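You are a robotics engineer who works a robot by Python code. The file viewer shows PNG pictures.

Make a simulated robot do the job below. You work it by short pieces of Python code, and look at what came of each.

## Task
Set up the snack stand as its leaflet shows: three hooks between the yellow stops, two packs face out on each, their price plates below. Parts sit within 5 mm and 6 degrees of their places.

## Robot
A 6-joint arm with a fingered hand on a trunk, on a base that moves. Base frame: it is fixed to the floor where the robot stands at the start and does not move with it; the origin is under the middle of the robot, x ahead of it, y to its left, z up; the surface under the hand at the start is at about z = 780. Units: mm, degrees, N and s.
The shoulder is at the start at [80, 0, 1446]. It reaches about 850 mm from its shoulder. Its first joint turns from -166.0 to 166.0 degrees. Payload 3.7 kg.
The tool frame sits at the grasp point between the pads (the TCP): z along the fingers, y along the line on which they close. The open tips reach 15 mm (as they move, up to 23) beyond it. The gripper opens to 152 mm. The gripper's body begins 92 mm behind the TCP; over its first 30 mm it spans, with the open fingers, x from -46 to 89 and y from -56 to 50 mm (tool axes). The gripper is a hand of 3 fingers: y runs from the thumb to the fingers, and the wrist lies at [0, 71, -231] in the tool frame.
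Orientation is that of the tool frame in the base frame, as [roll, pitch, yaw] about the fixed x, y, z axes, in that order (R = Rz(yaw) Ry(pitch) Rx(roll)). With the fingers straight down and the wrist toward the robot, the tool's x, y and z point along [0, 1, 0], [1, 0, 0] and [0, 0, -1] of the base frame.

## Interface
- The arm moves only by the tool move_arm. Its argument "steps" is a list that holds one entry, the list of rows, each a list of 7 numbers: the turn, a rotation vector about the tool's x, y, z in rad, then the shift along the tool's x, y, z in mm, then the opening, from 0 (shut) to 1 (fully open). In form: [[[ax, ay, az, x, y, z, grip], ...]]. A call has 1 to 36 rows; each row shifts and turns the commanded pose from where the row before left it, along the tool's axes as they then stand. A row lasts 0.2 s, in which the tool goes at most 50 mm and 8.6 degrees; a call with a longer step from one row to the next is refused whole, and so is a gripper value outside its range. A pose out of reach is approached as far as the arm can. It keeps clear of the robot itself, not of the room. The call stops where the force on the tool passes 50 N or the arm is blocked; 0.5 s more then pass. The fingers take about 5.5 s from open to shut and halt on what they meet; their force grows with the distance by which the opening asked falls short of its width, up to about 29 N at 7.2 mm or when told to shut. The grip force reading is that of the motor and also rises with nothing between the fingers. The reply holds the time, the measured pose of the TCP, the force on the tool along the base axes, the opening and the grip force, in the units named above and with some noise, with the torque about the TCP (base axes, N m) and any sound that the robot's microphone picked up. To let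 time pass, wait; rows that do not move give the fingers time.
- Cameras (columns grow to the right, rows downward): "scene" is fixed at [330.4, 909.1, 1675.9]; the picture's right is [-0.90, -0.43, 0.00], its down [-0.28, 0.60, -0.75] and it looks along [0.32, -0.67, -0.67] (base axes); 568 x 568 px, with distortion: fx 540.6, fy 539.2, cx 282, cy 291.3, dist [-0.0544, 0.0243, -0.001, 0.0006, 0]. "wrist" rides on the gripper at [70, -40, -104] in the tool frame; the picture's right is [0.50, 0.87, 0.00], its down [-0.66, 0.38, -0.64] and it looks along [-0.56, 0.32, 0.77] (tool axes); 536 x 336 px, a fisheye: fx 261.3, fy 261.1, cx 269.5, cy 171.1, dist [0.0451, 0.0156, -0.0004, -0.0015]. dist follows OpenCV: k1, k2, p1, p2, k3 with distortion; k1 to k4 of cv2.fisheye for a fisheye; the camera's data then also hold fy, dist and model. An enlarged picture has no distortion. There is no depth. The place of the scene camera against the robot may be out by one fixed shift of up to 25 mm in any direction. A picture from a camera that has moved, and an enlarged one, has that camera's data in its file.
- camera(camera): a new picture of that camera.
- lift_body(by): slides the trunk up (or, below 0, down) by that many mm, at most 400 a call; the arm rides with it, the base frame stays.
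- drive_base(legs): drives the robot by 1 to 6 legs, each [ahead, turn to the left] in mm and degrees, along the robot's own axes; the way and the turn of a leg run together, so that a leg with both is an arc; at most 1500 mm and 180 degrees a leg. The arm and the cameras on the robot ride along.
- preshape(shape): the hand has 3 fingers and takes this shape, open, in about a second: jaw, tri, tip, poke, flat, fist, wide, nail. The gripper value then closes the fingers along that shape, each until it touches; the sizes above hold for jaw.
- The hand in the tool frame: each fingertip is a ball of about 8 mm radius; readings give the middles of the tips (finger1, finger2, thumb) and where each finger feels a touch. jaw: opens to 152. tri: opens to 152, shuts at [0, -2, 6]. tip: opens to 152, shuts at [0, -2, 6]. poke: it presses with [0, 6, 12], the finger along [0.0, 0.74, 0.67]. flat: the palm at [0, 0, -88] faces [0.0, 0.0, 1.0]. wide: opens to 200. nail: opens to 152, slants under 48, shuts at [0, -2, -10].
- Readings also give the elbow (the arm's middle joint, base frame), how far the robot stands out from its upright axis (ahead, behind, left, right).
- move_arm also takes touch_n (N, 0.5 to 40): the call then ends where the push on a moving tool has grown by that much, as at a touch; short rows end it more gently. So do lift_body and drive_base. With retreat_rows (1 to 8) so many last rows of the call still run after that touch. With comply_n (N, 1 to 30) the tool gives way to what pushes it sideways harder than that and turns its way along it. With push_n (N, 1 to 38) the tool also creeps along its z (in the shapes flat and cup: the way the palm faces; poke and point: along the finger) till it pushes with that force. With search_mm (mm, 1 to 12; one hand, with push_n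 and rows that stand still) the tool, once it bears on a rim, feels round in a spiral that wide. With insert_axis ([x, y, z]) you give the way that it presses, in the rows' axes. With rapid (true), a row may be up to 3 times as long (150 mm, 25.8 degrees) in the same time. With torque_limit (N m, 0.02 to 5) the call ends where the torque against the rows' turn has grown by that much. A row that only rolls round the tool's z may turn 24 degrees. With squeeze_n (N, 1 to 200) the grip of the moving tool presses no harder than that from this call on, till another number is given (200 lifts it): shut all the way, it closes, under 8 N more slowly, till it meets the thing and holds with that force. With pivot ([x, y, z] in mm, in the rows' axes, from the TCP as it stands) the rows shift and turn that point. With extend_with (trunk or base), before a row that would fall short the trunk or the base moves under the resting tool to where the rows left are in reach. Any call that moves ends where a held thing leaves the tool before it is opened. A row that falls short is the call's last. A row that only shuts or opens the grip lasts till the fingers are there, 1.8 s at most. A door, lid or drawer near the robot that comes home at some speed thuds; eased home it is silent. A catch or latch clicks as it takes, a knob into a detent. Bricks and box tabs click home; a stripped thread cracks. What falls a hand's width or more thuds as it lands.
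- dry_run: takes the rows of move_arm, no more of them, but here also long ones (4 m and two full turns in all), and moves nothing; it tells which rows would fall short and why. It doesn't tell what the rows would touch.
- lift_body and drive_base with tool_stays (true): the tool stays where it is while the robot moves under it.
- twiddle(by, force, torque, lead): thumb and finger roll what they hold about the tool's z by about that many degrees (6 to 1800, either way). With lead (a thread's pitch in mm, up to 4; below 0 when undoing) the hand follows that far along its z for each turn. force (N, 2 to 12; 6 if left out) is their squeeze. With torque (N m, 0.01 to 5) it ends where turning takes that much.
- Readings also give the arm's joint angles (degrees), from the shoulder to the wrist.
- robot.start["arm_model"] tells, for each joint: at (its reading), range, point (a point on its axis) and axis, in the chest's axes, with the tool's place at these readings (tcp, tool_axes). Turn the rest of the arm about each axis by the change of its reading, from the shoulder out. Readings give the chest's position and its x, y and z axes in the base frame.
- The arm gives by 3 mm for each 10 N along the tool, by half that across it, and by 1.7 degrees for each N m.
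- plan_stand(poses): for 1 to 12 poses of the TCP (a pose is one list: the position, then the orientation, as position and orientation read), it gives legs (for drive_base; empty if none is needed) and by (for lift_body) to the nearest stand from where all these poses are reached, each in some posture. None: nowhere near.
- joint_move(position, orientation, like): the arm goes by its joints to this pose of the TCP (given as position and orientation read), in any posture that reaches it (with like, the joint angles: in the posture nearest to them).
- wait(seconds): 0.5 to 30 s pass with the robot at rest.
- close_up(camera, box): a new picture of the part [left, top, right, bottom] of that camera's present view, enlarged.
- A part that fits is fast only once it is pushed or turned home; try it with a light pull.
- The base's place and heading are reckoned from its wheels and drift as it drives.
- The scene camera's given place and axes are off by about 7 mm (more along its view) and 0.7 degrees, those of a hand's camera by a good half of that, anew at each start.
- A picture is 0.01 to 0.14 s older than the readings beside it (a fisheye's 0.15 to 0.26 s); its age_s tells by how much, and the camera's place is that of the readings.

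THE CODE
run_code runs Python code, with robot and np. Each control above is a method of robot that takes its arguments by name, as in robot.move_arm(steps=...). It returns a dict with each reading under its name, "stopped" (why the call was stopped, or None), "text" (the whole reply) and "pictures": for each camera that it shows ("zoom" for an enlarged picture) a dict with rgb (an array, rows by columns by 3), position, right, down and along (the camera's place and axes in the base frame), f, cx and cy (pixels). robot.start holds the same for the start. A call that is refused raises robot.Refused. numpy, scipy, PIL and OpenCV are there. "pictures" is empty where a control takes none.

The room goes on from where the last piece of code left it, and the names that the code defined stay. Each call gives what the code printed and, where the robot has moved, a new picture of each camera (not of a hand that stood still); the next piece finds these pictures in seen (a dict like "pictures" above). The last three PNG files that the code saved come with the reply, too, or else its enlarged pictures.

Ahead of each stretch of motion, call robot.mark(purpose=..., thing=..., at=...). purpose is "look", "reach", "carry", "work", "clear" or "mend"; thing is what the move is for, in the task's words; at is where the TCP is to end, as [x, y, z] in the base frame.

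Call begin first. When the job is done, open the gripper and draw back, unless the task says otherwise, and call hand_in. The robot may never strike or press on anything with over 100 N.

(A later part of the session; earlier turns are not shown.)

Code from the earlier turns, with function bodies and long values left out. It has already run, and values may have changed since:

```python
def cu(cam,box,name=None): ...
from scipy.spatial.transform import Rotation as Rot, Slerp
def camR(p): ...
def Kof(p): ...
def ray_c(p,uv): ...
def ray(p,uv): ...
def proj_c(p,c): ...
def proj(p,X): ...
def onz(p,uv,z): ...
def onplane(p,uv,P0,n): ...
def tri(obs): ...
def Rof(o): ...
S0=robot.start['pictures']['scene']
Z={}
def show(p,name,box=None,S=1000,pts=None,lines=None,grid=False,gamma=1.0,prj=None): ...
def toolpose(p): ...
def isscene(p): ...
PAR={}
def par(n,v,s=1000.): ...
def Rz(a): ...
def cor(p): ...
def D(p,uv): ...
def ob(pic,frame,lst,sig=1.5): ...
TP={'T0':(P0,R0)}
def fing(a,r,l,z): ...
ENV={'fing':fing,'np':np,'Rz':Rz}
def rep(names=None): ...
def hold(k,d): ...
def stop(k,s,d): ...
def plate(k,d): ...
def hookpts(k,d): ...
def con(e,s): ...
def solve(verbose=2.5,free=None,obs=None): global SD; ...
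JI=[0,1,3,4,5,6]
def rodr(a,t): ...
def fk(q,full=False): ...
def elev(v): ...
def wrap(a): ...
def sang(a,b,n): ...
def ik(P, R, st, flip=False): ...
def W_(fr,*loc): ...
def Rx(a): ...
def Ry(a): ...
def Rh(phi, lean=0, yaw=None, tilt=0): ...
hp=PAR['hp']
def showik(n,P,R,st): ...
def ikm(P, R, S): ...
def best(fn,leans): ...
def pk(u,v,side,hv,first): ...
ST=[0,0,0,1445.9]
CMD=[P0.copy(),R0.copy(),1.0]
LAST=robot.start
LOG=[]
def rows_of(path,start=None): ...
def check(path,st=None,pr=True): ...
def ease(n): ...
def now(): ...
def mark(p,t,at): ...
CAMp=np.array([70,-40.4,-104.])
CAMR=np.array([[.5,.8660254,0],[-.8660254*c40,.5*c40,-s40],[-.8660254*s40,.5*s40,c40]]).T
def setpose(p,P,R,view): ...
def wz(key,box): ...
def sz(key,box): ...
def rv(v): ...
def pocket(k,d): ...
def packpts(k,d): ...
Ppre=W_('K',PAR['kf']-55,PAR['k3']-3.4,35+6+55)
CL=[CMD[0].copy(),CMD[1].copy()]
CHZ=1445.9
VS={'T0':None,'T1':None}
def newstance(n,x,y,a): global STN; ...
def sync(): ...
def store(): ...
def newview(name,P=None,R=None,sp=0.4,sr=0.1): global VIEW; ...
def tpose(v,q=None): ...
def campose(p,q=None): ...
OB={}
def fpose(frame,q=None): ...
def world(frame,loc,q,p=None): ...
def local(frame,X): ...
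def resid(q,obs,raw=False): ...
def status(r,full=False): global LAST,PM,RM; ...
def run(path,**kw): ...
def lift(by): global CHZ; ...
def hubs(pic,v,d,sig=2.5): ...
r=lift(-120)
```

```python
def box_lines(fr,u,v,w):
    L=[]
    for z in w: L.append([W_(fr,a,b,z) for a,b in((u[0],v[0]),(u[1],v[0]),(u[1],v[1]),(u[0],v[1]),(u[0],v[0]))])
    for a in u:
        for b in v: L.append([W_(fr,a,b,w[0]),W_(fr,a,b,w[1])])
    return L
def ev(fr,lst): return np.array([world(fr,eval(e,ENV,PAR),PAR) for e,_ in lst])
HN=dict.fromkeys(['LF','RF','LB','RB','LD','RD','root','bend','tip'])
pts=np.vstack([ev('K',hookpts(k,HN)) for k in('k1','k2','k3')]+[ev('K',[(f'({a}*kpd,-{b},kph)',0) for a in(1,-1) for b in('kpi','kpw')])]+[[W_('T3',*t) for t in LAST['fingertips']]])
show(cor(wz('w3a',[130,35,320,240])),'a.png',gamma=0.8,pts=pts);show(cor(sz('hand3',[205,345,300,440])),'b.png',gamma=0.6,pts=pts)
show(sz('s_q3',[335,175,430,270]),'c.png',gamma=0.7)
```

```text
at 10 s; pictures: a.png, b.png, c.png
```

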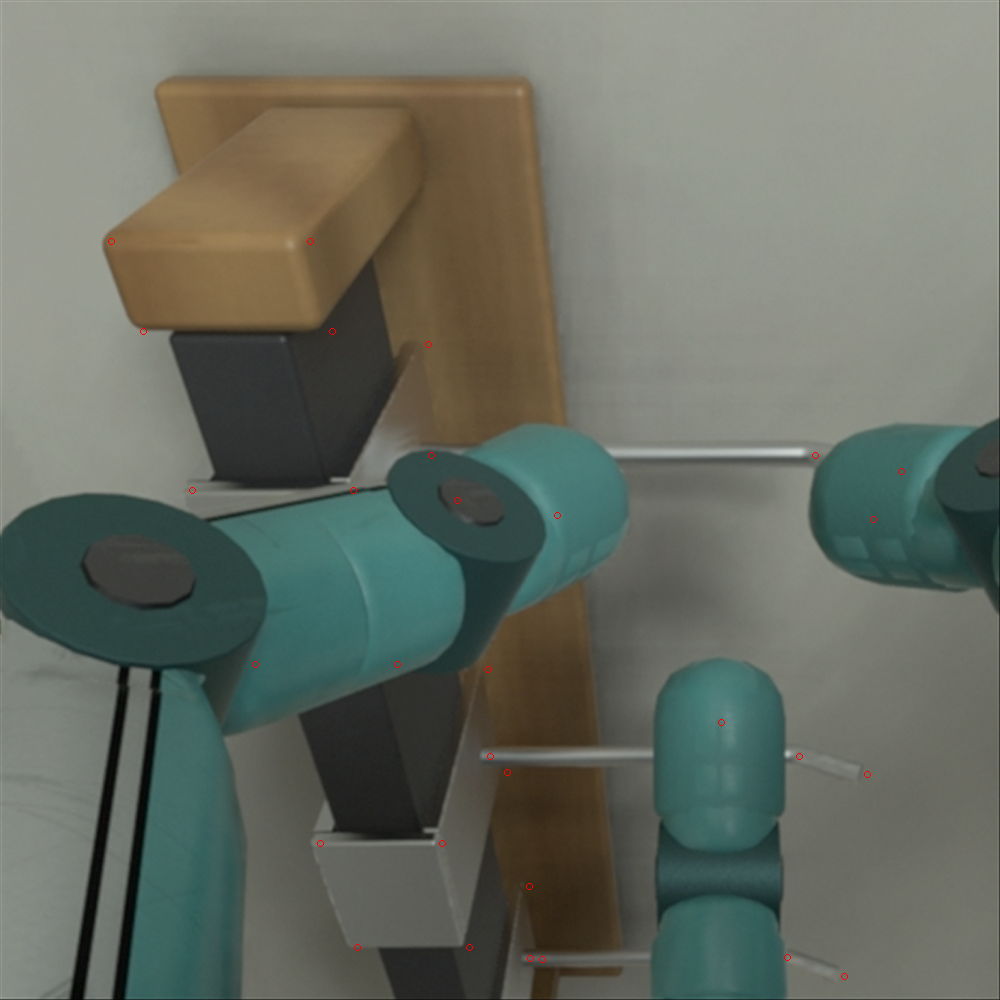

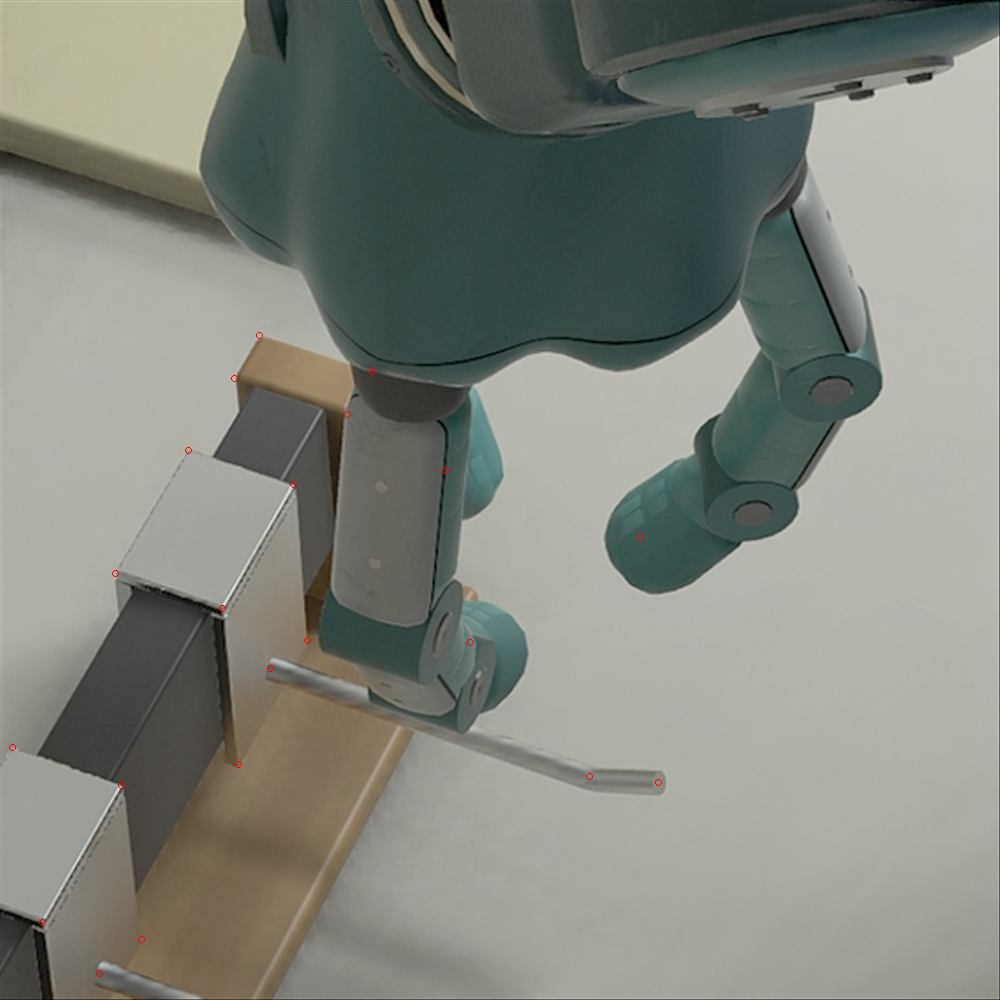

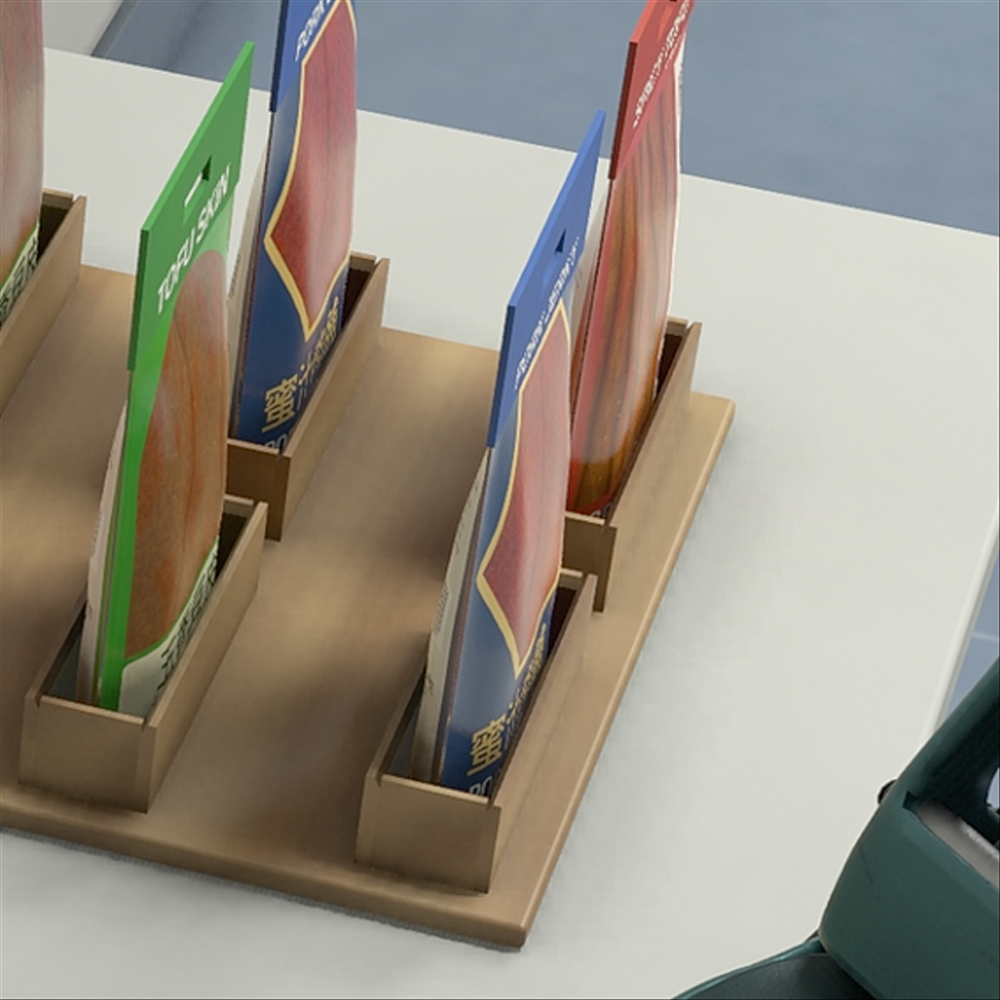

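```python
ob('w3a','K',hookpts('k3',dict(RB=(183,490),RF=(343,490),RD=(416,340),bend=(810,454)))+hookpts('k2',dict(RB=(311,843),RF=(435,843),LB=(349,947),LF=(462,947),root=(483,756),tip=(862,774)))+hookpts('k1',dict(root=(524,958),tip=(838,975))),2.5)
ob('w3a','K',[('(-Kd,-Kw,0)',(530,75)),('(Kd,-Kw,Kt)',(152,88)),('(-krd,-kpi,krz)',(285,334)),('(krd,-kpi,krz)',(169,334))],3)
hubs('hand3','T3',dict(a1=(831,390),a2=(753,514),b1=(443,634),b2=(479,688)))
ob('s_q3','Q',pocket('E',dict(BFL=(488,893),BBL=(355,860),TFL=(500,808),TFR=(597,576)))+pocket('F',dict(BFL=(603,613),TFL=(616,527),TFR=(702,323)))+[('(-Qd,-Ql,Qt)',(736,400),3),('(-Qd,0,0)',(523,950),3),('(-Qd,0,Qt)',(526,928),3)])
solve();sync();rep(['B1x','B1y','B1a','B1z','zt','wpx','wpy','wpz','T3_x','T3_y','T3_z','T2_x','T2_y','T2_z'])
print(local('K',CMD[0]))
def spline(way,n=None,v=150.,w=30.,rad=25.,grips=None,start=None):
    # way: list of (P,R); blended corners, eased in time
    st=start or CMD
    Ps=[np.array(st[0])]+[np.array(a[0],float) for a in way]; Rs=[st[1]]+[a[1] for a in way]
    rads=rad if hasattr(rad,'__len__') else [rad]*len(way)
    X=np.array([np.r_[P,Rot.from_matrix(R@Rs[0].T).as_rotvec()*180/np.pi*v/w] for P,R in zip(Ps,Rs)])
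    pts=[X[0]]
    for i in range(1,len(X)-1):
        a=X[i-1]-X[i];b=X[i+1]-X[i];la,lb=np.linalg.norm(a),np.linalg.norm(b)
        ra=min(rads[i-1],la*(0.9 if i==1 else 0.5));rb=min(rads[i-1],lb*(0.9 if i==len(X)-2 else 0.5))
        A=X[i]+a/la*ra;B=X[i]+b/lb*rb
        for t in np.linspace(0,1,12): pts.append((1-t)**2*A+2*t*(1-t)*X[i]+t*t*B)
    pts.append(X[-1]);pts=np.array(pts); s=np.r_[0,np.cumsum(np.linalg.norm(np.diff(pts,axis=0),axis=1)+1e-9)]
    n=n or int(min(36,max(3,np.ceil(s[-1]/v/0.2)+2)))
    out=[]
    for i,e in enumerate(ease(n)):
        x=np.array([np.interp(e*s[-1],s,pts[:,k]) for k in range(6)])
        g=st[2] if grips is None else (grips(e*s[-1]) if callable(grips) else grips)
        out.append((x[:3],Rot.from_rotvec(x[3:]*np.pi/180*w/v).as_matrix()@Rs[0],g))
    return out
def stay(path,g,n=1):
    P,R=(path[-1] if path else CMD)[:2]; return path+[(P.copy(),R.copy(),g)]*n
Pg=W_('K',PAR['kf']-55,PAR['k3']-3.3,PAR['pgz1']+6)-0.5*np.array([PAR['T3_x'],PAR['T3_y'],PAR['T3_z']]);Rg=Rh(150,0,PAR['Ka'])
mark('reach','first hook',Pg)
path=stay(stay(spline([(Pg+[0,0,25],Rg),(Pg,Rg)],n=6),CMD[2]),0,2)
r=run(path)
newview('T4')
def tips(v): return np.array([W_(v,*t) for t in LAST['fingertips']])
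pts=np.vstack([ev('K',hookpts(k,HN)) for k in('k1','k2','k3')]+[tips('T4')])
show(cor(wz('w4a',[120,85,340,290])),'a.png',gamma=0.8,pts=pts);show(cor(sz('hand4',[200,365,295,460])),'b.png',gamma=0.6,pts=pts)
```

```text
rms 1.3039230326948947
   w0e (hu0,hp-hw,tb+hh) [862. 477.] [-5.61 -1.64]
   w1c (hu0,hp+hw,tb+hh) [613. 673.] [5.77 1.37]
   w0f (qpu-qpd,qv0+qpw,qph) [803. 555.] [-4.42 -3.28]
B1x=220.53(0.95); B1y=17.69(1.08); B1a=10.04(0.11); B1z=-0.55(0.36); zt=779.68(1.10); wpx=1.17(0.27); wpy=1.07(0.24); wpz=-4.05(1.03); T3_x=-0.56(0.30); T3_y=-0.14(0.30); T3_z=0.08(0.33); T2_x=0.56(0.30); T2_y=0.14(0.30); T2_z=-0.43(0.31)
[-59.68 -78.08  91.5 ]
rows 9 margin 19.2 qend [ -45.   32.   65.  -39.  -89. -102.] maxdq 2.4 maxstep 12.3 mm 0.0 deg
time_s: 13.6 | position: [638.7, 390.3, 817.9] | orientation: [-179.9, 0.1, -115.5] | force: [-0.9, 1.7, 0.3] | mean force: [-0.12, 0.08, -0.1] | wrist_torque: [-0.02, 0.01, -0.03] | grip_width: 0.0 | grasp_force: 13.1 | fingertips: [[5.7, 2.4, 5.7], [-7.2, 4.0, 5.4], [0.0, -6.4, 5.8]] | touch: [-, [-4.5, 1.7, 1.8], -] | joint angles: [-44.8, 32.2, 0.0, 63.8, -39.3, -88.1, -101.5] | trunk travel left (down, up): [-686.0, 154.0]
  cmd [637.91 389.74 820.79] fk err [-0.55  0.96 -3.65] [ 0.08 -0.07  0.05] read err [ 0.79  0.56 -2.89] [ 0.05 -0.13 -0.36]
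at 14 s; pictures: scene, wrist, a.png, b.png
```

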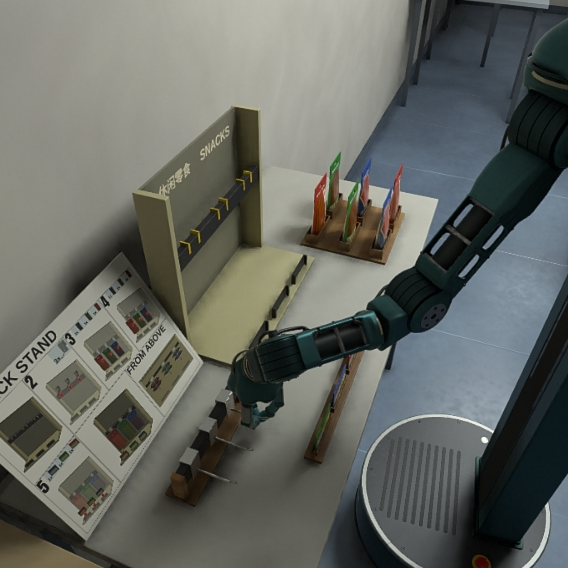

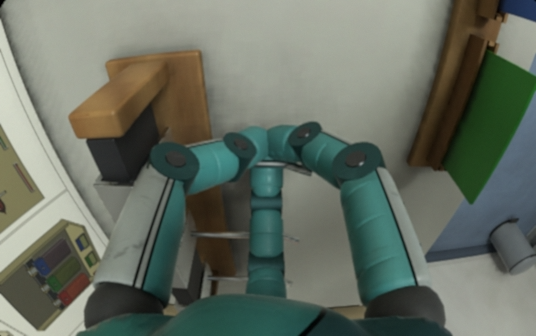

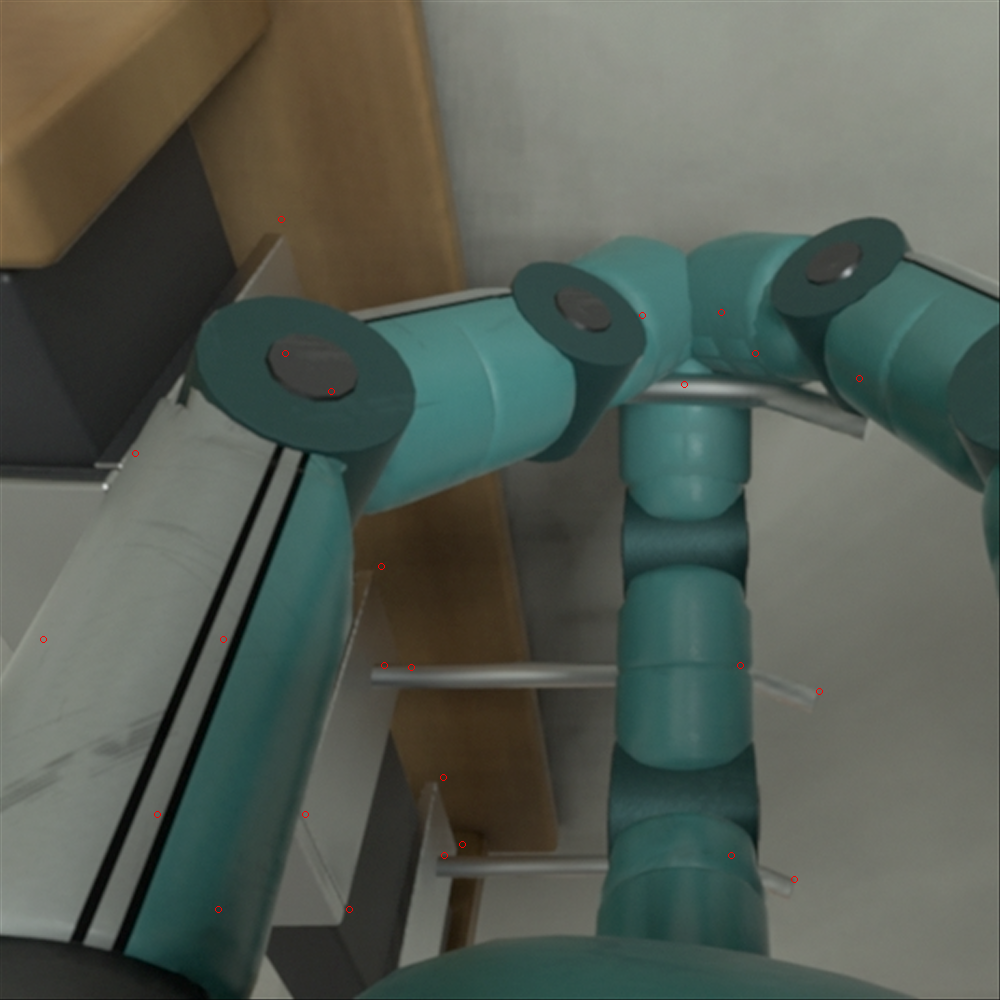

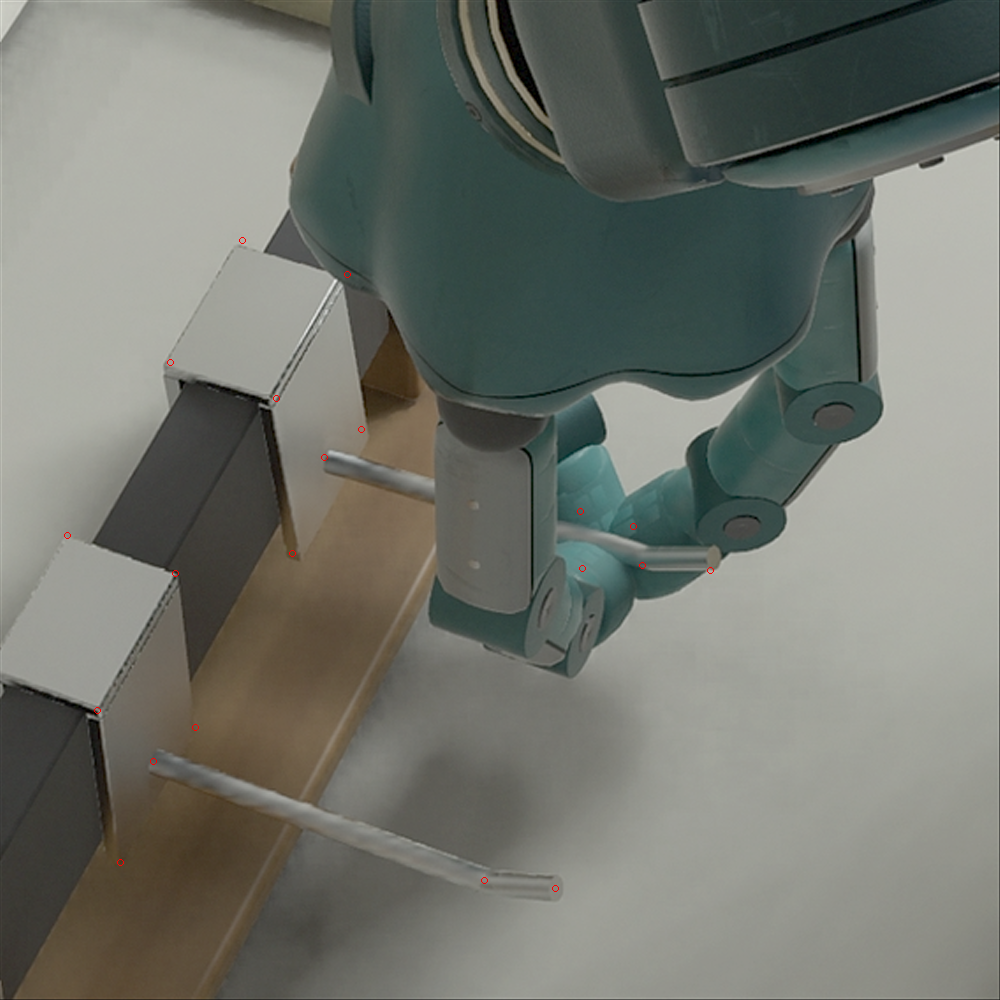

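```python
for a in 'xyz': par('T4_'+a,0,3)
ob('w4a','K',hookpts('k2',dict(root=(373,678),tip=(815,703),RD=(371,571),LF=(341,924)))+hookpts('k1',dict(root=(438,867),tip=(791,888),RD=(436,783))),2.5)
ob('w4a','K',[('(-krd,-kpi,krz)',(7,277))],3)
solve(free=[f'T4_{a}' for a in 'xyzabc']);rep([f'T4_{a}' for a in 'xyzabc'])
print(local('K',tips('T4')))
for L in LOG: print(L[0]['position'],L[0]['joint angles'],L[0].get('chest position'),L[0]['elbow'])
for k in ['w1a','w2a','w3a','w4a']:
    o,R=Z[k]['raw'];Rt=R@CAMR.T;print(k,o-Rt@CAMp)
show(wz('w4b',[60,45,215,200]),'a.png',gamma=0.8);show(wz('w4c',[225,115,320,210]),'b.png',gamma=0.8)
p=cu('scene',[45,333,78,366]);show(p,'c.png',gamma=0.8)
```

```text
rms 1.318893564553545
   w0e (hu0,hp-hw,tb+hh) [862. 477.] [-5.61 -1.64]
   w1c (hu0,hp+hw,tb+hh) [613. 673.] [5.77 1.37]
   w0f (qpu-qpd,qv0+qpw,qph) [803. 555.] [-4.42 -3.28]
T4_x=-1.05(0.23); T4_y=0.23(0.37); T4_z=-2.34(0.34); T4_a=0.02(0.09); T4_b=0.02(0.09); T4_c=0.01(0.09)
[[-71.09 -76.75  33.08]
 [-66.03 -64.77  33.38]
 [-60.62 -76.21  32.97]]
[480.3, 288.8, 992.0] [-43.9, 32.9, 0.0, 74.3, -39.5, -96.1, -109.2] [0.5, 1.1, 1444.8] [233.8, 150.1, 1178.5]
[643.8, 385.0, 990.1] [-43.9, 32.9, 0.0, 74.2, -39.4, -96.0, -109.2] [218.3, 21.3, 1446.2] [423.9, 206.2, 1176.6]
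[643.8, 385.0, 990.1] [-43.9, 32.9, 0.0, 74.2, -39.4, -96.0, -109.2] [218.3, 21.3, 1446.2] [423.9, 206.2, 1176.6]
[643.8, 385.6, 871.1] [-43.9, 32.9, 0.0, 74.1, -39.4, -96.0, -109.1] [217.9, 20.6, 1328.2] [424.1, 205.8, 1058.9]
[638.7, 390.3, 817.9] [-44.8, 32.2, 0.0, 63.8, -39.3, -88.1, -101.5] [217.9, 21.3, 1326.5] [423.2, 203.3, 1054.7]
w1a [480.48 290.55 991.13]
w2a [642.44 387.06 991.23]
w3a [643.11 386.65 872.47]
w4a [637.49 391.86 818.05]
at 14 s; pictures: a.png, b.png, c.png
```

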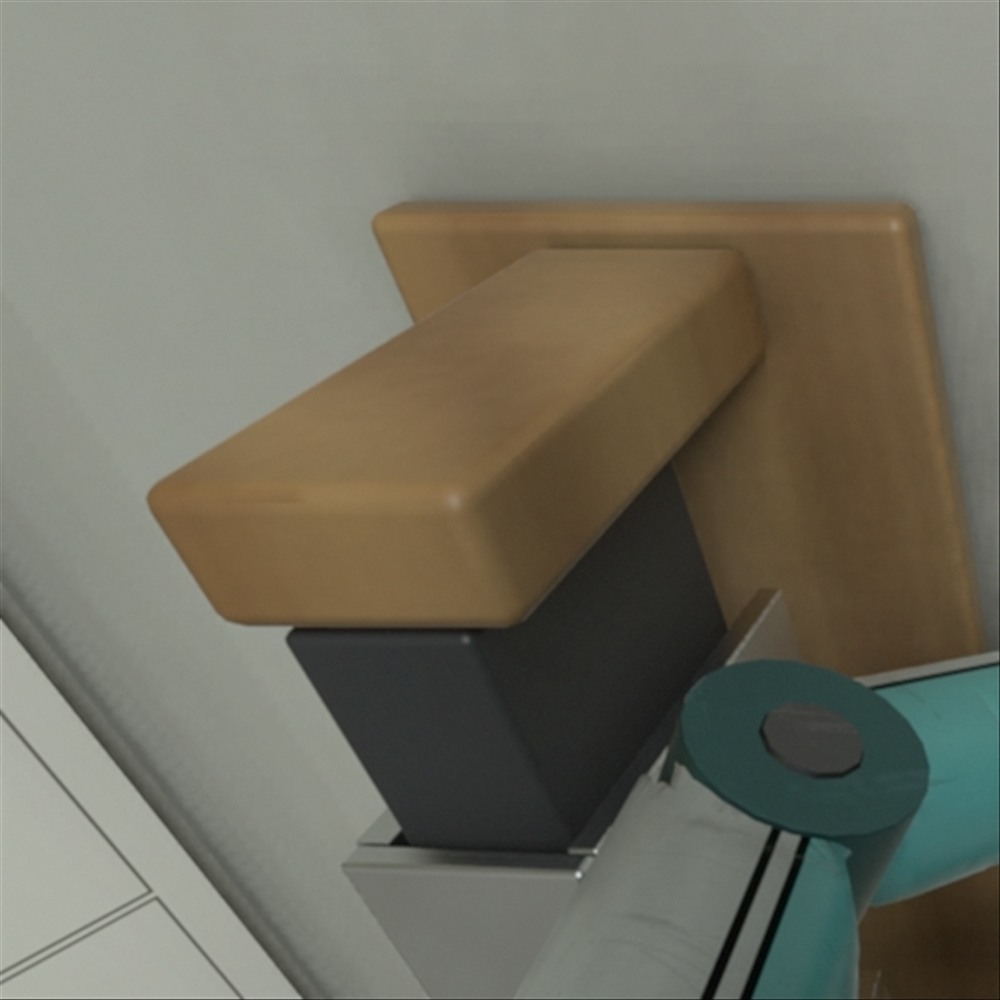

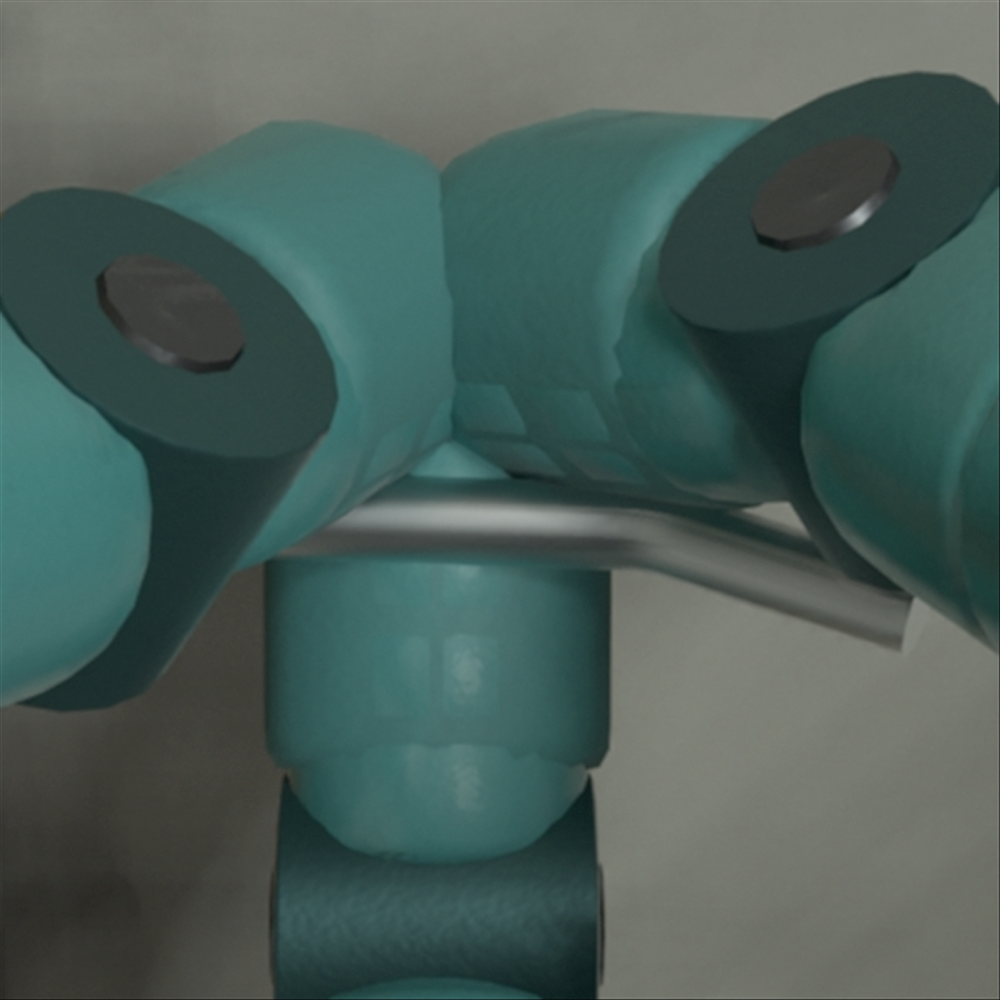

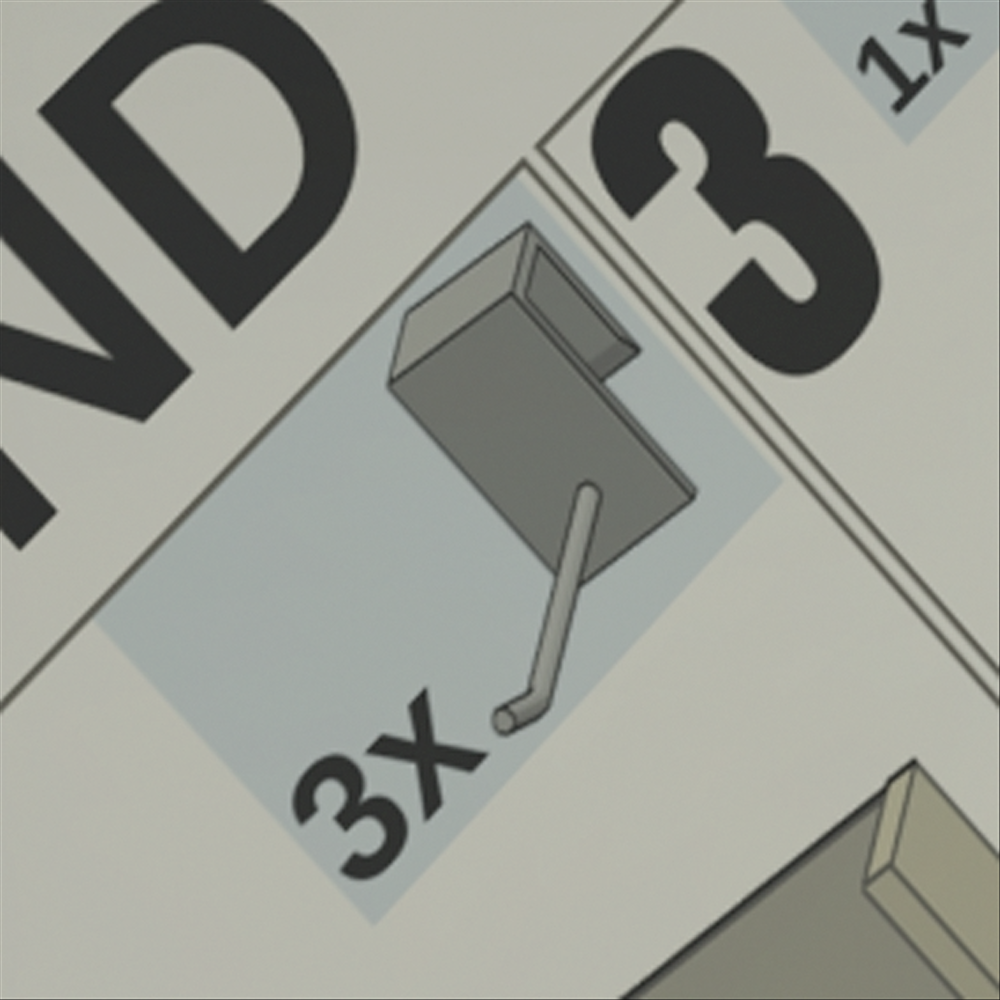

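```python
def newobj(n,parent,P,R,sp=3,sr=4):
    OB[n]=(parent,np.array(P,float),np.array(R,float))
    for i,a in enumerate('xyz'): par(f'{n}_{a}',0,np.broadcast_to(sp,3)[i])
    for i,a in enumerate('abc'): par(f'{n}_{a}',0,np.broadcast_to(sr,3)[i])
def six(n): return [f'{n}_{a}' for a in 'xyzabc']
def hk(d):
    E=dict(LF='(kf,kw,0)',RF='(kf,-kw,0)',LB='(kb,kw,0)',RB='(kb,-kw,0)',LD='(kf,kw,-kh)',RD='(kf,-kw,-kh)',root='(kf,0,pgz-kz)',bend='(kf-pgl,0,pgz1-kz)',tip='(kf-pgl2,0,pgz2-kz)')
    return [(E[a],b) for a,b in d.items()]
newobj('Oa','K',[0,PAR['k3'],PAR['kz']],np.eye(3))
ob('hand4','Oa',hk(dict(bend=(648,555),tip=(713,558),root=(329,461),LB=(163,364),RB=(236,245),LF=(270,400),LD=(299,560))),2)
ob('w4c','Oa',hk(dict(bend=(648,535),tip=(912,622))),6)
ob('w4b','Oa',hk(dict(RB=(341,864),RF=(580,878),RD=(779,589))),3)
ob('w4b','K',[('(-Kd,-Kw,0)',(914,201)),('(Kd,-Kw,Kt)',(367,219)),('(-krd,-kpi,krz)',(466,636)),('(krd,-kpi,krz)',(283,634))],3)
solve(free=six('Oa')+six('T4'));rep(six('Oa')+six('T4'))
print(local('K',tips('T4')));print(local('K',ev('Oa',hk(HN))))
p=cor(Z['w4c']);c=(tips('T4')[1]-p['position'])@p['along'];print('finger dia',345*.536/p['f']*c)
p=cor(Z['s_k1']);c=(W_('K',-50,PAR['k1'],35)-p['position'])@p['along'];print('peg dia',27*.568/p['f']*c)
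for lean in (0,8,15,22):
  for tilt in (5,10):
    print(lean,tilt)
    for k,v in (('k3',-hp),('k2',0),('k1',hp)):
        showik(k,W_('K',5,PAR[k],72),Rh(120,lean,tilt=tilt),ST);showik(k+'up',W_('K',5,PAR[k],110),Rh(120,lean,tilt=tilt),ST); showik('place',W_('S',165,v,310),Rh(120,lean,tilt=10),ST)
```

```text
rms 1.3891746918871632
   w0e (hu0,hp-hw,tb+hh) [862. 477.] [-5.61 -1.64]
   w1c (hu0,hp+hw,tb+hh) [613. 673.] [5.77 1.37]
   w0f (qpu-qpd,qv0+qpw,qph) [803. 555.] [-4.42 -3.28]
Oa_x=0.70(0.15); Oa_y=1.42(0.17); Oa_z=0.73(0.23); Oa_a=-0.45(0.42); Oa_b=3.68(0.21); Oa_c=-0.16(0.22); T4_x=-0.91(0.14); T4_y=0.55(0.16); T4_z=-2.52(0.21); T4_a=0.05(0.07); T4_b=0.03(0.09); T4_c=0.05(0.07)
[[-70.91 -76.44  32.9 ]
 [-65.86 -64.46  33.21]
 [-60.44 -75.89  32.79]]
[[ -9.65 -53.7   73.5 ]
 [ -9.73 -83.55  73.73]
 [ 11.63 -53.76  72.13]
 [ 11.55 -83.62  72.36]
 [-12.7  -54.06  26.21]
 [-12.78 -83.91  26.45]
 [-12.06 -68.91  36.78]
 [-76.33 -68.71  40.77]
 [-89.63 -68.62  47.12]]
finger dia 18.538634711443336
peg dia 4.233698885227764
0 5
  k3       [708. 399. 852.] [-41.  53.  29. -42. -92. -70.] 601 margin 23
  k3up     [708. 399. 890.] [ -41.   50.   44.  -43. -100.  -78.] 587 margin 14
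  place    [ 906.  -44. 1090.] [  12.   57.   73.  -30.  -93. -136.] 528 margin 21
  k2       [702. 469. 852.] None 649 
  k2up     [702. 469. 890.] None 636 
  place    [ 895.   84. 1090.] [  -2.   57.   73.  -38.  -99. -127.] 527 margin 15
  k1       [696. 538. 852.] None 701 
  k1up     [696. 538. 890.] None 688 
  place    [ 884.  212. 1090.] [ -15.   62.   61.  -44. -101. -114.] 558 margin 14
0 10
  k3       [708. 399. 852.] [-42.  47.  40. -45. -94. -70.] 592 margin 21
  k3up     [708. 399. 890.] [ -42.   46.   51.  -46. -101.  -77.] 576 margin 14
  place    [ 906.  -44. 1090.] [  12.   57.   73.  -30.  -93. -136.] 528 margin 21
  k2       [702. 469. 852.] None 640 
  k2up     [702. 469. 890.] None 626 
  place    [ 895.   84. 1090.] [  -2.   57.   73.  -38.  -99. -127.] 527 margin 15
  k1       [696. 538. 852.] None 693 
  k1up     [696. 538. 890.] None 680 
  place    [ 884.  212. 1090.] [ -15.   62.   61.  -44. -101. -114.] 558 margin 14
8 5
  k3       [708. 399. 852.] [-38.  44.  50. -36. -94. -77.] 578 margin 21
  k3up     [708. 399. 890.] [ -38.   44.   58.  -37. -101.  -81.] 563 margin 14
  place    [ 906.  -44. 1090.] [  16.   58.   72.  -21.  -95. -135.] 532 margin 20
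  k2       [702. 469. 852.] None 624 
  k2up     [702. 469. 890.] None 610 
  place    [ 895.   84. 1090.] [   2.   57.   75.  -29. -101. -126.] 523 margin 14
  k1       [696. 538. 852.] None 674 
  k1up     [696. 538. 890.] None 661 
  place    [ 884.  212. 1090.] [ -12.   61.   66.  -35. -102. -114.] 546 margin 13
8 10
  k3       [708. 399. 852.] [-40.  40.  56. -40. -94. -75.] 567 margin 21
  k3up     [708. 399. 890.] [ -40.   40.   63.  -41. -100.  -80.] 552 margin 15
  place    [ 906.  -44. 1090.] [  16.   58.   72.  -21.  -95. -135.] 532 margin 20
  k2       [702. 469. 852.] None 614 
  k2up     [702. 469. 890.] [-45.  56.  32. -40. -91. -66.] 600 margin 24
  place    [ 895.   84. 1090.] [   2.   57.   75.  -29. -101. -126.] 523 margin 14
  k1       [696. 538. 852.] None 665 
  k1up     [696. 538. 890.] None 652 
  place    [ 884.  212. 1090.] [ -12.   61.   66.  -35. -102. -114.] 546 margin 13
15 5
  k3       [708. 399. 852.] [-36.  39.  60. -31. -93. -79.] 559 margin 22
  k3up     [708. 399. 890.] [-36.  40.  67. -32. -99. -83.] 544 margin 15
  place    [ 906.  -44. 1090.] [  19.   59.   70.  -13.  -95. -134.] 537 margin 19
  k2       [702. 469. 852.] [-41.  55.  27. -32. -81. -65.] 603 margin 24
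  k2up     [702. 469. 890.] [-41.  52.  42. -31. -92. -71.] 589 margin 23
  place    [ 895.   84. 1090.] [   5.   57.   76.  -20. -102. -125.] 522 margin 13
  k1       [696. 538. 852.] None 652 
  k1up     [696. 538. 890.] None 639 
  place    [ 884.  212. 1090.] [  -9.   59.   69.  -27. -103. -114.] 538 margin 12
15 10
  k3       [708. 399. 852.] [-37.  35.  65. -35. -92. -77.] 548 margin 23
  k3up     [708. 399. 890.] [-37.  36.  72. -35. -98. -81.] 532 margin 16
  place    [ 906.  -44. 1090.] [  19.   59.   70.  -13.  -95. -134.] 537 margin 19
  k2       [702. 469. 852.] [-43.  49.  39. -35. -84. -65.] 593 margin 30
  k2up     [702. 469. 890.] [-43.  48.  49. -35. -92. -70.] 578 margin 22
  place    [ 895.   84. 1090.] [   5.   57.   76.  -20. -102. -125.] 522 margin 13
  k1       [696. 538. 852.] None 642 
  k1up     [696. 538. 890.] None 629 
  place    [ 884.  212. 1090.] [  -9.   59.   69.  -27. -103. -114.] 538 margin 12
22 5
  k3       [708. 399. 852.] [-33.  35.  67. -25. -91. -80.] 543 margin 24
  k3up     [708. 399. 890.] [-33.  36.  73. -26. -97. -83.] 528 margin 17
  place    [ 906.  -44. 1090.] [  22.   61.   66.   -5.  -95. -133.] 545 margin 19
  k2       [702. 469. 852.] [-39.  46.  45. -27. -84. -70.] 585 margin 31
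  k2up     [702. 469. 890.] [-39.  46.  54. -26. -91. -74.] 571 margin 23
  place    [ 895.   84. 1090.] [   8.   57.   75.  -12. -102. -124.] 523 margin 13
  k1       [696. 538. 852.] None 632 
  k1up     [696. 538. 890.] None 618 
  place    [ 884.  212. 1090.] [  -6.   58.   72.  -19. -103. -113.] 532 margin 12
22 10
  k3       [708. 399. 852.] [-35.  32.  72. -29. -89. -78.] 532 margin 26
  k3up     [708. 399. 890.] [-35.  33.  78. -29. -95. -82.] 515 margin 19
  place    [ 906.  -44. 1090.] [  22.   61.   66.   -5.  -95. -133.] 545 margin 19
  k2       [702. 469. 852.] [-41.  42.  52. -30. -84. -68.] 575 margin 31
  k2up     [702. 469. 890.] [-41.  42.  60. -30. -91. -73.] 559 margin 24
  place    [ 895.   84. 1090.] [   8.   57.   75.  -12. -102. -124.] 523 margin 13
  k1       [696. 538. 852.] None 622 
  k1up     [696. 538. 890.] None 608 
  place    [ 884.  212. 1090.] [  -6.   58.   72.  -19. -103. -113.] 532 margin 12
at 14 s; pictures: none, as the robot has not moved
```

```python
Pg2=CMD[0]+Rz(PAR['Ka'])@np.array([0,0.7,3.0])
mark('mend','first hook',Pg2)
path=stay([],22/152)+spline([(Pg2,Rg)],n=3,grips=22/152)
r=run(path)
newview('T5',sp=3)
pts=np.vstack([ev('K',hookpts(k,HN)) for k in('k1','k2','k3')]+[tips('T5')])
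show(cor(wz('w5a',[120,85,340,290])),'a.png',gamma=0.8);show(cor(sz('hand5',[200,365,295,460])),'b.png',gamma=0.6);show(wz('w5b',[60,45,215,200]),'c.png',gamma=0.8)
```

```text
rows 4 margin 25.8 qend [ -45.   32.   65.  -39.  -89. -102.] maxdq 0.2 maxstep 1.5 mm 0.0 deg
time_s: 15.5 | position: [639.0, 390.5, 822.6] | orientation: [-179.9, 0.2, -115.5] | force: [0.2, -0.1, -0.4] | wrist_torque: [0.02, 0.02, -0.01] | grip_width: 20.8 | grasp_force: 0.0 | fingertips: [[16.4, 9.0, 6.7], [-16.8, 9.6, 6.4], [0.1, -18.4, 6.1]] | joint angles: [-44.7, 32.4, 0.0, 64.6, -39.3, -88.7, -102.2] | trunk travel left (down, up): [-686.0, 154.0]
  cmd [637.85 390.44 823.79] fk err [ 1.15  0.91 -1.24] [ 0.13 -0.15  0.11] read err [ 1.15  0.06 -1.19] [ 0.14 -0.18 -0.36]
at 16 s; pictures: scene, wrist, a.png, b.png, c.png
```

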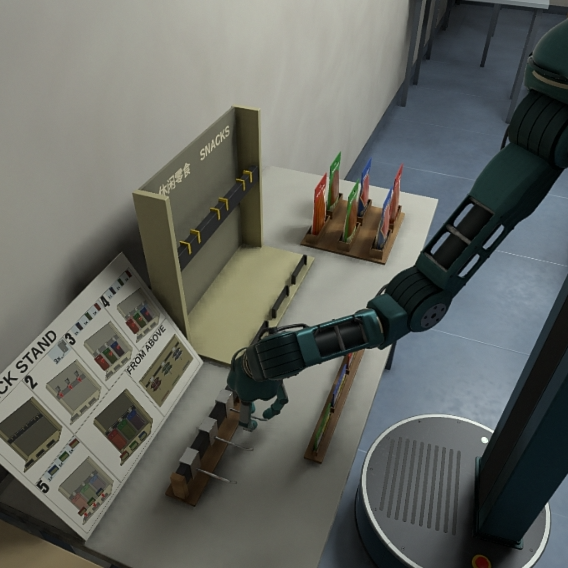

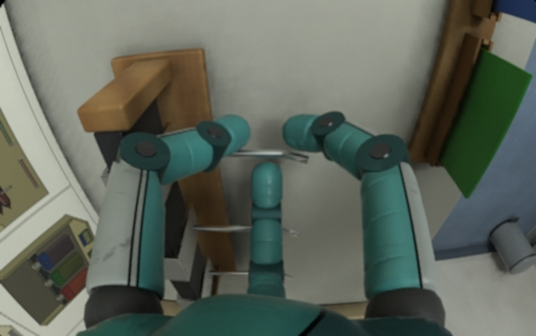

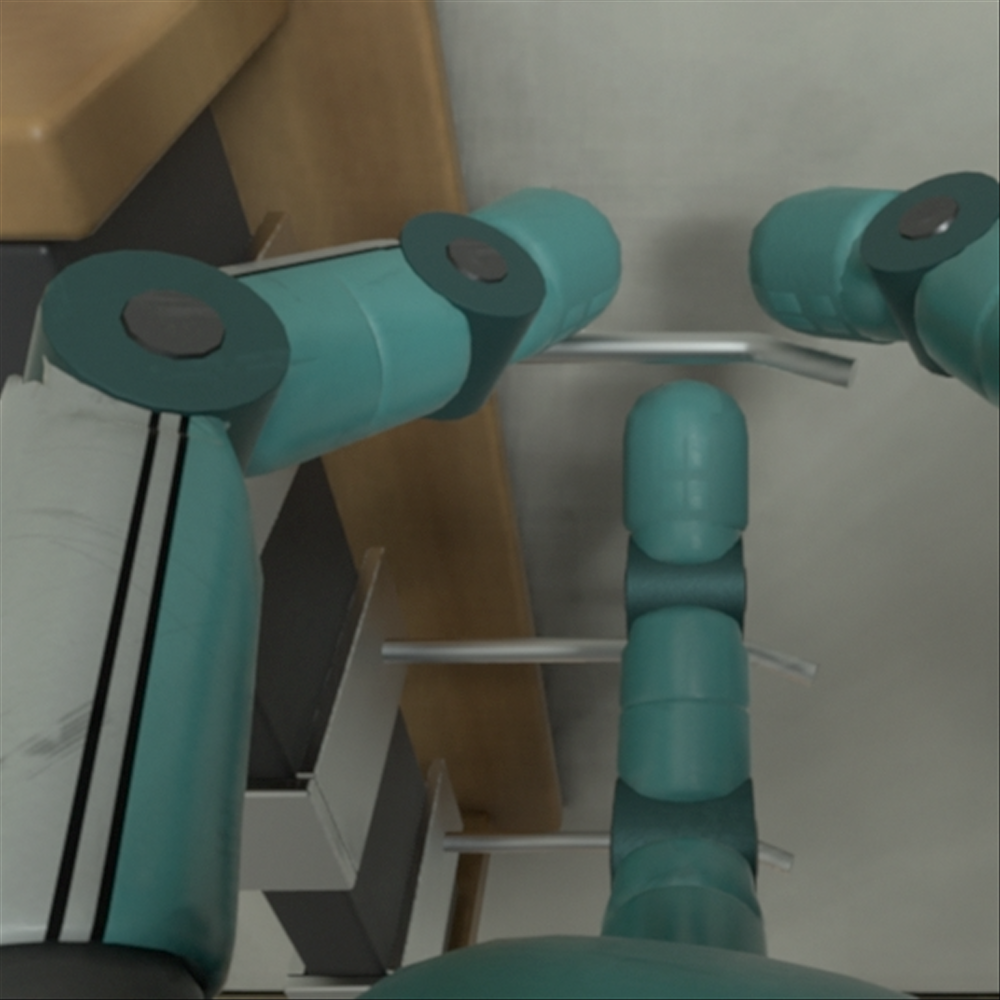

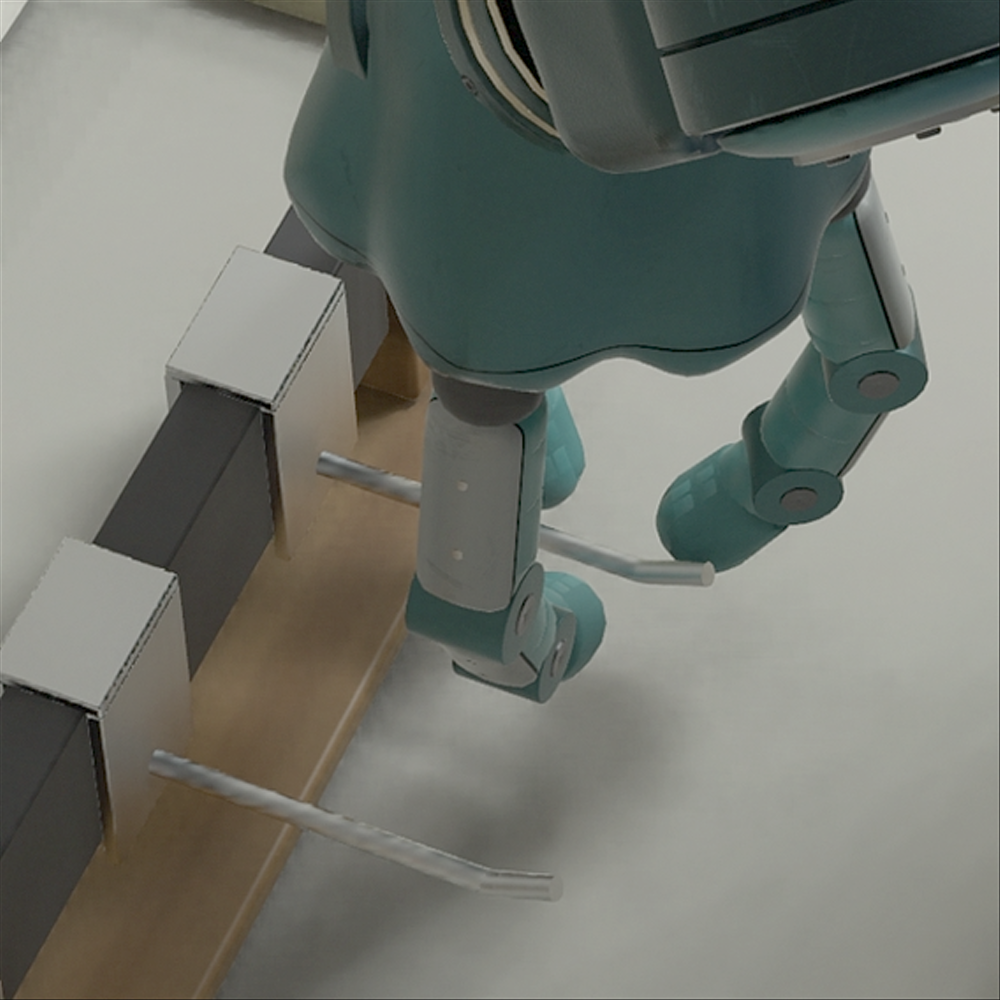

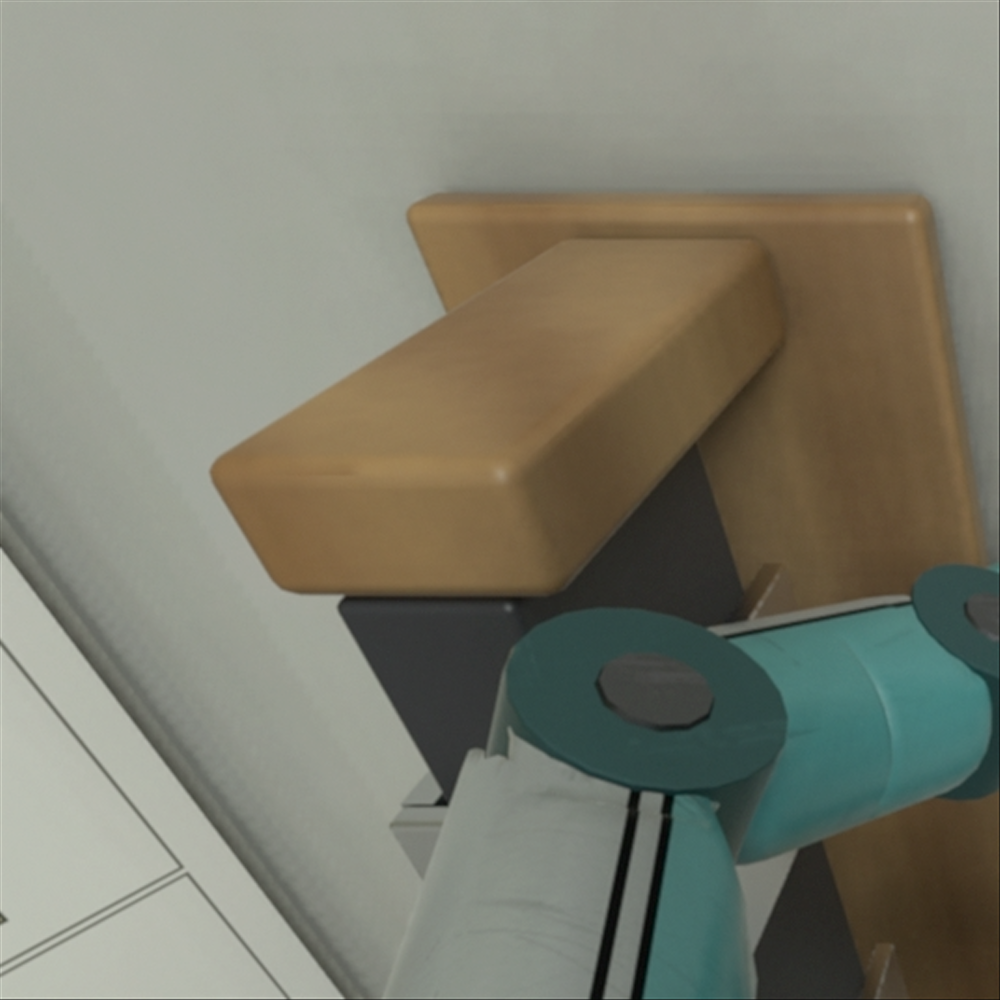

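```python
ob('w5a','K',hookpts('k2',dict(root=(384,653),tip=(814,671),RD=(384,547),LF=(354,890),RF=(306,791)))+hookpts('k1',dict(root=(445,844),tip=(792,862),RD=(443,759))),2.5)
ob('w5b','K',[('(-Kd,-Kw,0)',(930,193)),('(Kd,-Kw,Kt)',(402,210)),('(-krd,-kpi,krz)',(510,603)),('(krd,-kpi,krz)',(335,602))],3)
newobj('Ob','K',[0,PAR['k3'],PAR['kz']],np.eye(3),sp=[1,3,0.3],sr=[0.3,1,2])
ob('hand5','Ob',hk(dict(bend=(638,571),tip=(707,574),root=(322,463),LB=(165,366),RB=(238,246),LF=(272,402),RF=(342,281),LD=(289,559))),2)
ob('w5a','Ob',hk(dict(bend=(757,348),tip=(851,373),RD=(286,211))),2.5)
ob('w5b','Ob',hk(dict(RB=(388,825),RD=(783,564))),3)
solve(free=six('Ob')+six('T5'));rep(six('Ob')+six('T5'))
print(local('K',tips('T5')));print(local('K',ev('Ob',hk(HN)))[-3:])
```

```text
rms 1.4347132242653862
   w0e (hu0,hp-hw,tb+hh) [862. 477.] [-5.61 -1.64]
   w1c (hu0,hp+hw,tb+hh) [613. 673.] [5.77 1.37]
   w0f (qpu-qpd,qv0+qpw,qph) [803. 555.] [-4.42 -3.28]
   w5a (kf-pgl,0,pgz1-kz) [757. 348.] [-6.6 -0.1]
Ob_x=0.35(0.15); Ob_y=1.31(0.17); Ob_z=0.02(0.18); Ob_a=-0.11(0.24); Ob_b=0.38(0.20); Ob_c=-0.12(0.19); T5_x=-0.38(0.15); T5_y=-0.41(0.17); T5_z=0.28(0.22); T5_a=0.07(0.08); T5_b=0.04(0.09); T5_c=0.01(0.07)
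[[-81.54 -82.7   37.69]
 [-65.47 -53.65  38.02]
 [-49.66 -82.28  38.28]]
[[-10.31 -68.81  35.4 ]
 [-74.7  -68.68  35.67]
 [-88.34 -68.64  41.25]]
at 16 s; pictures: none, as the robot has not moved
```

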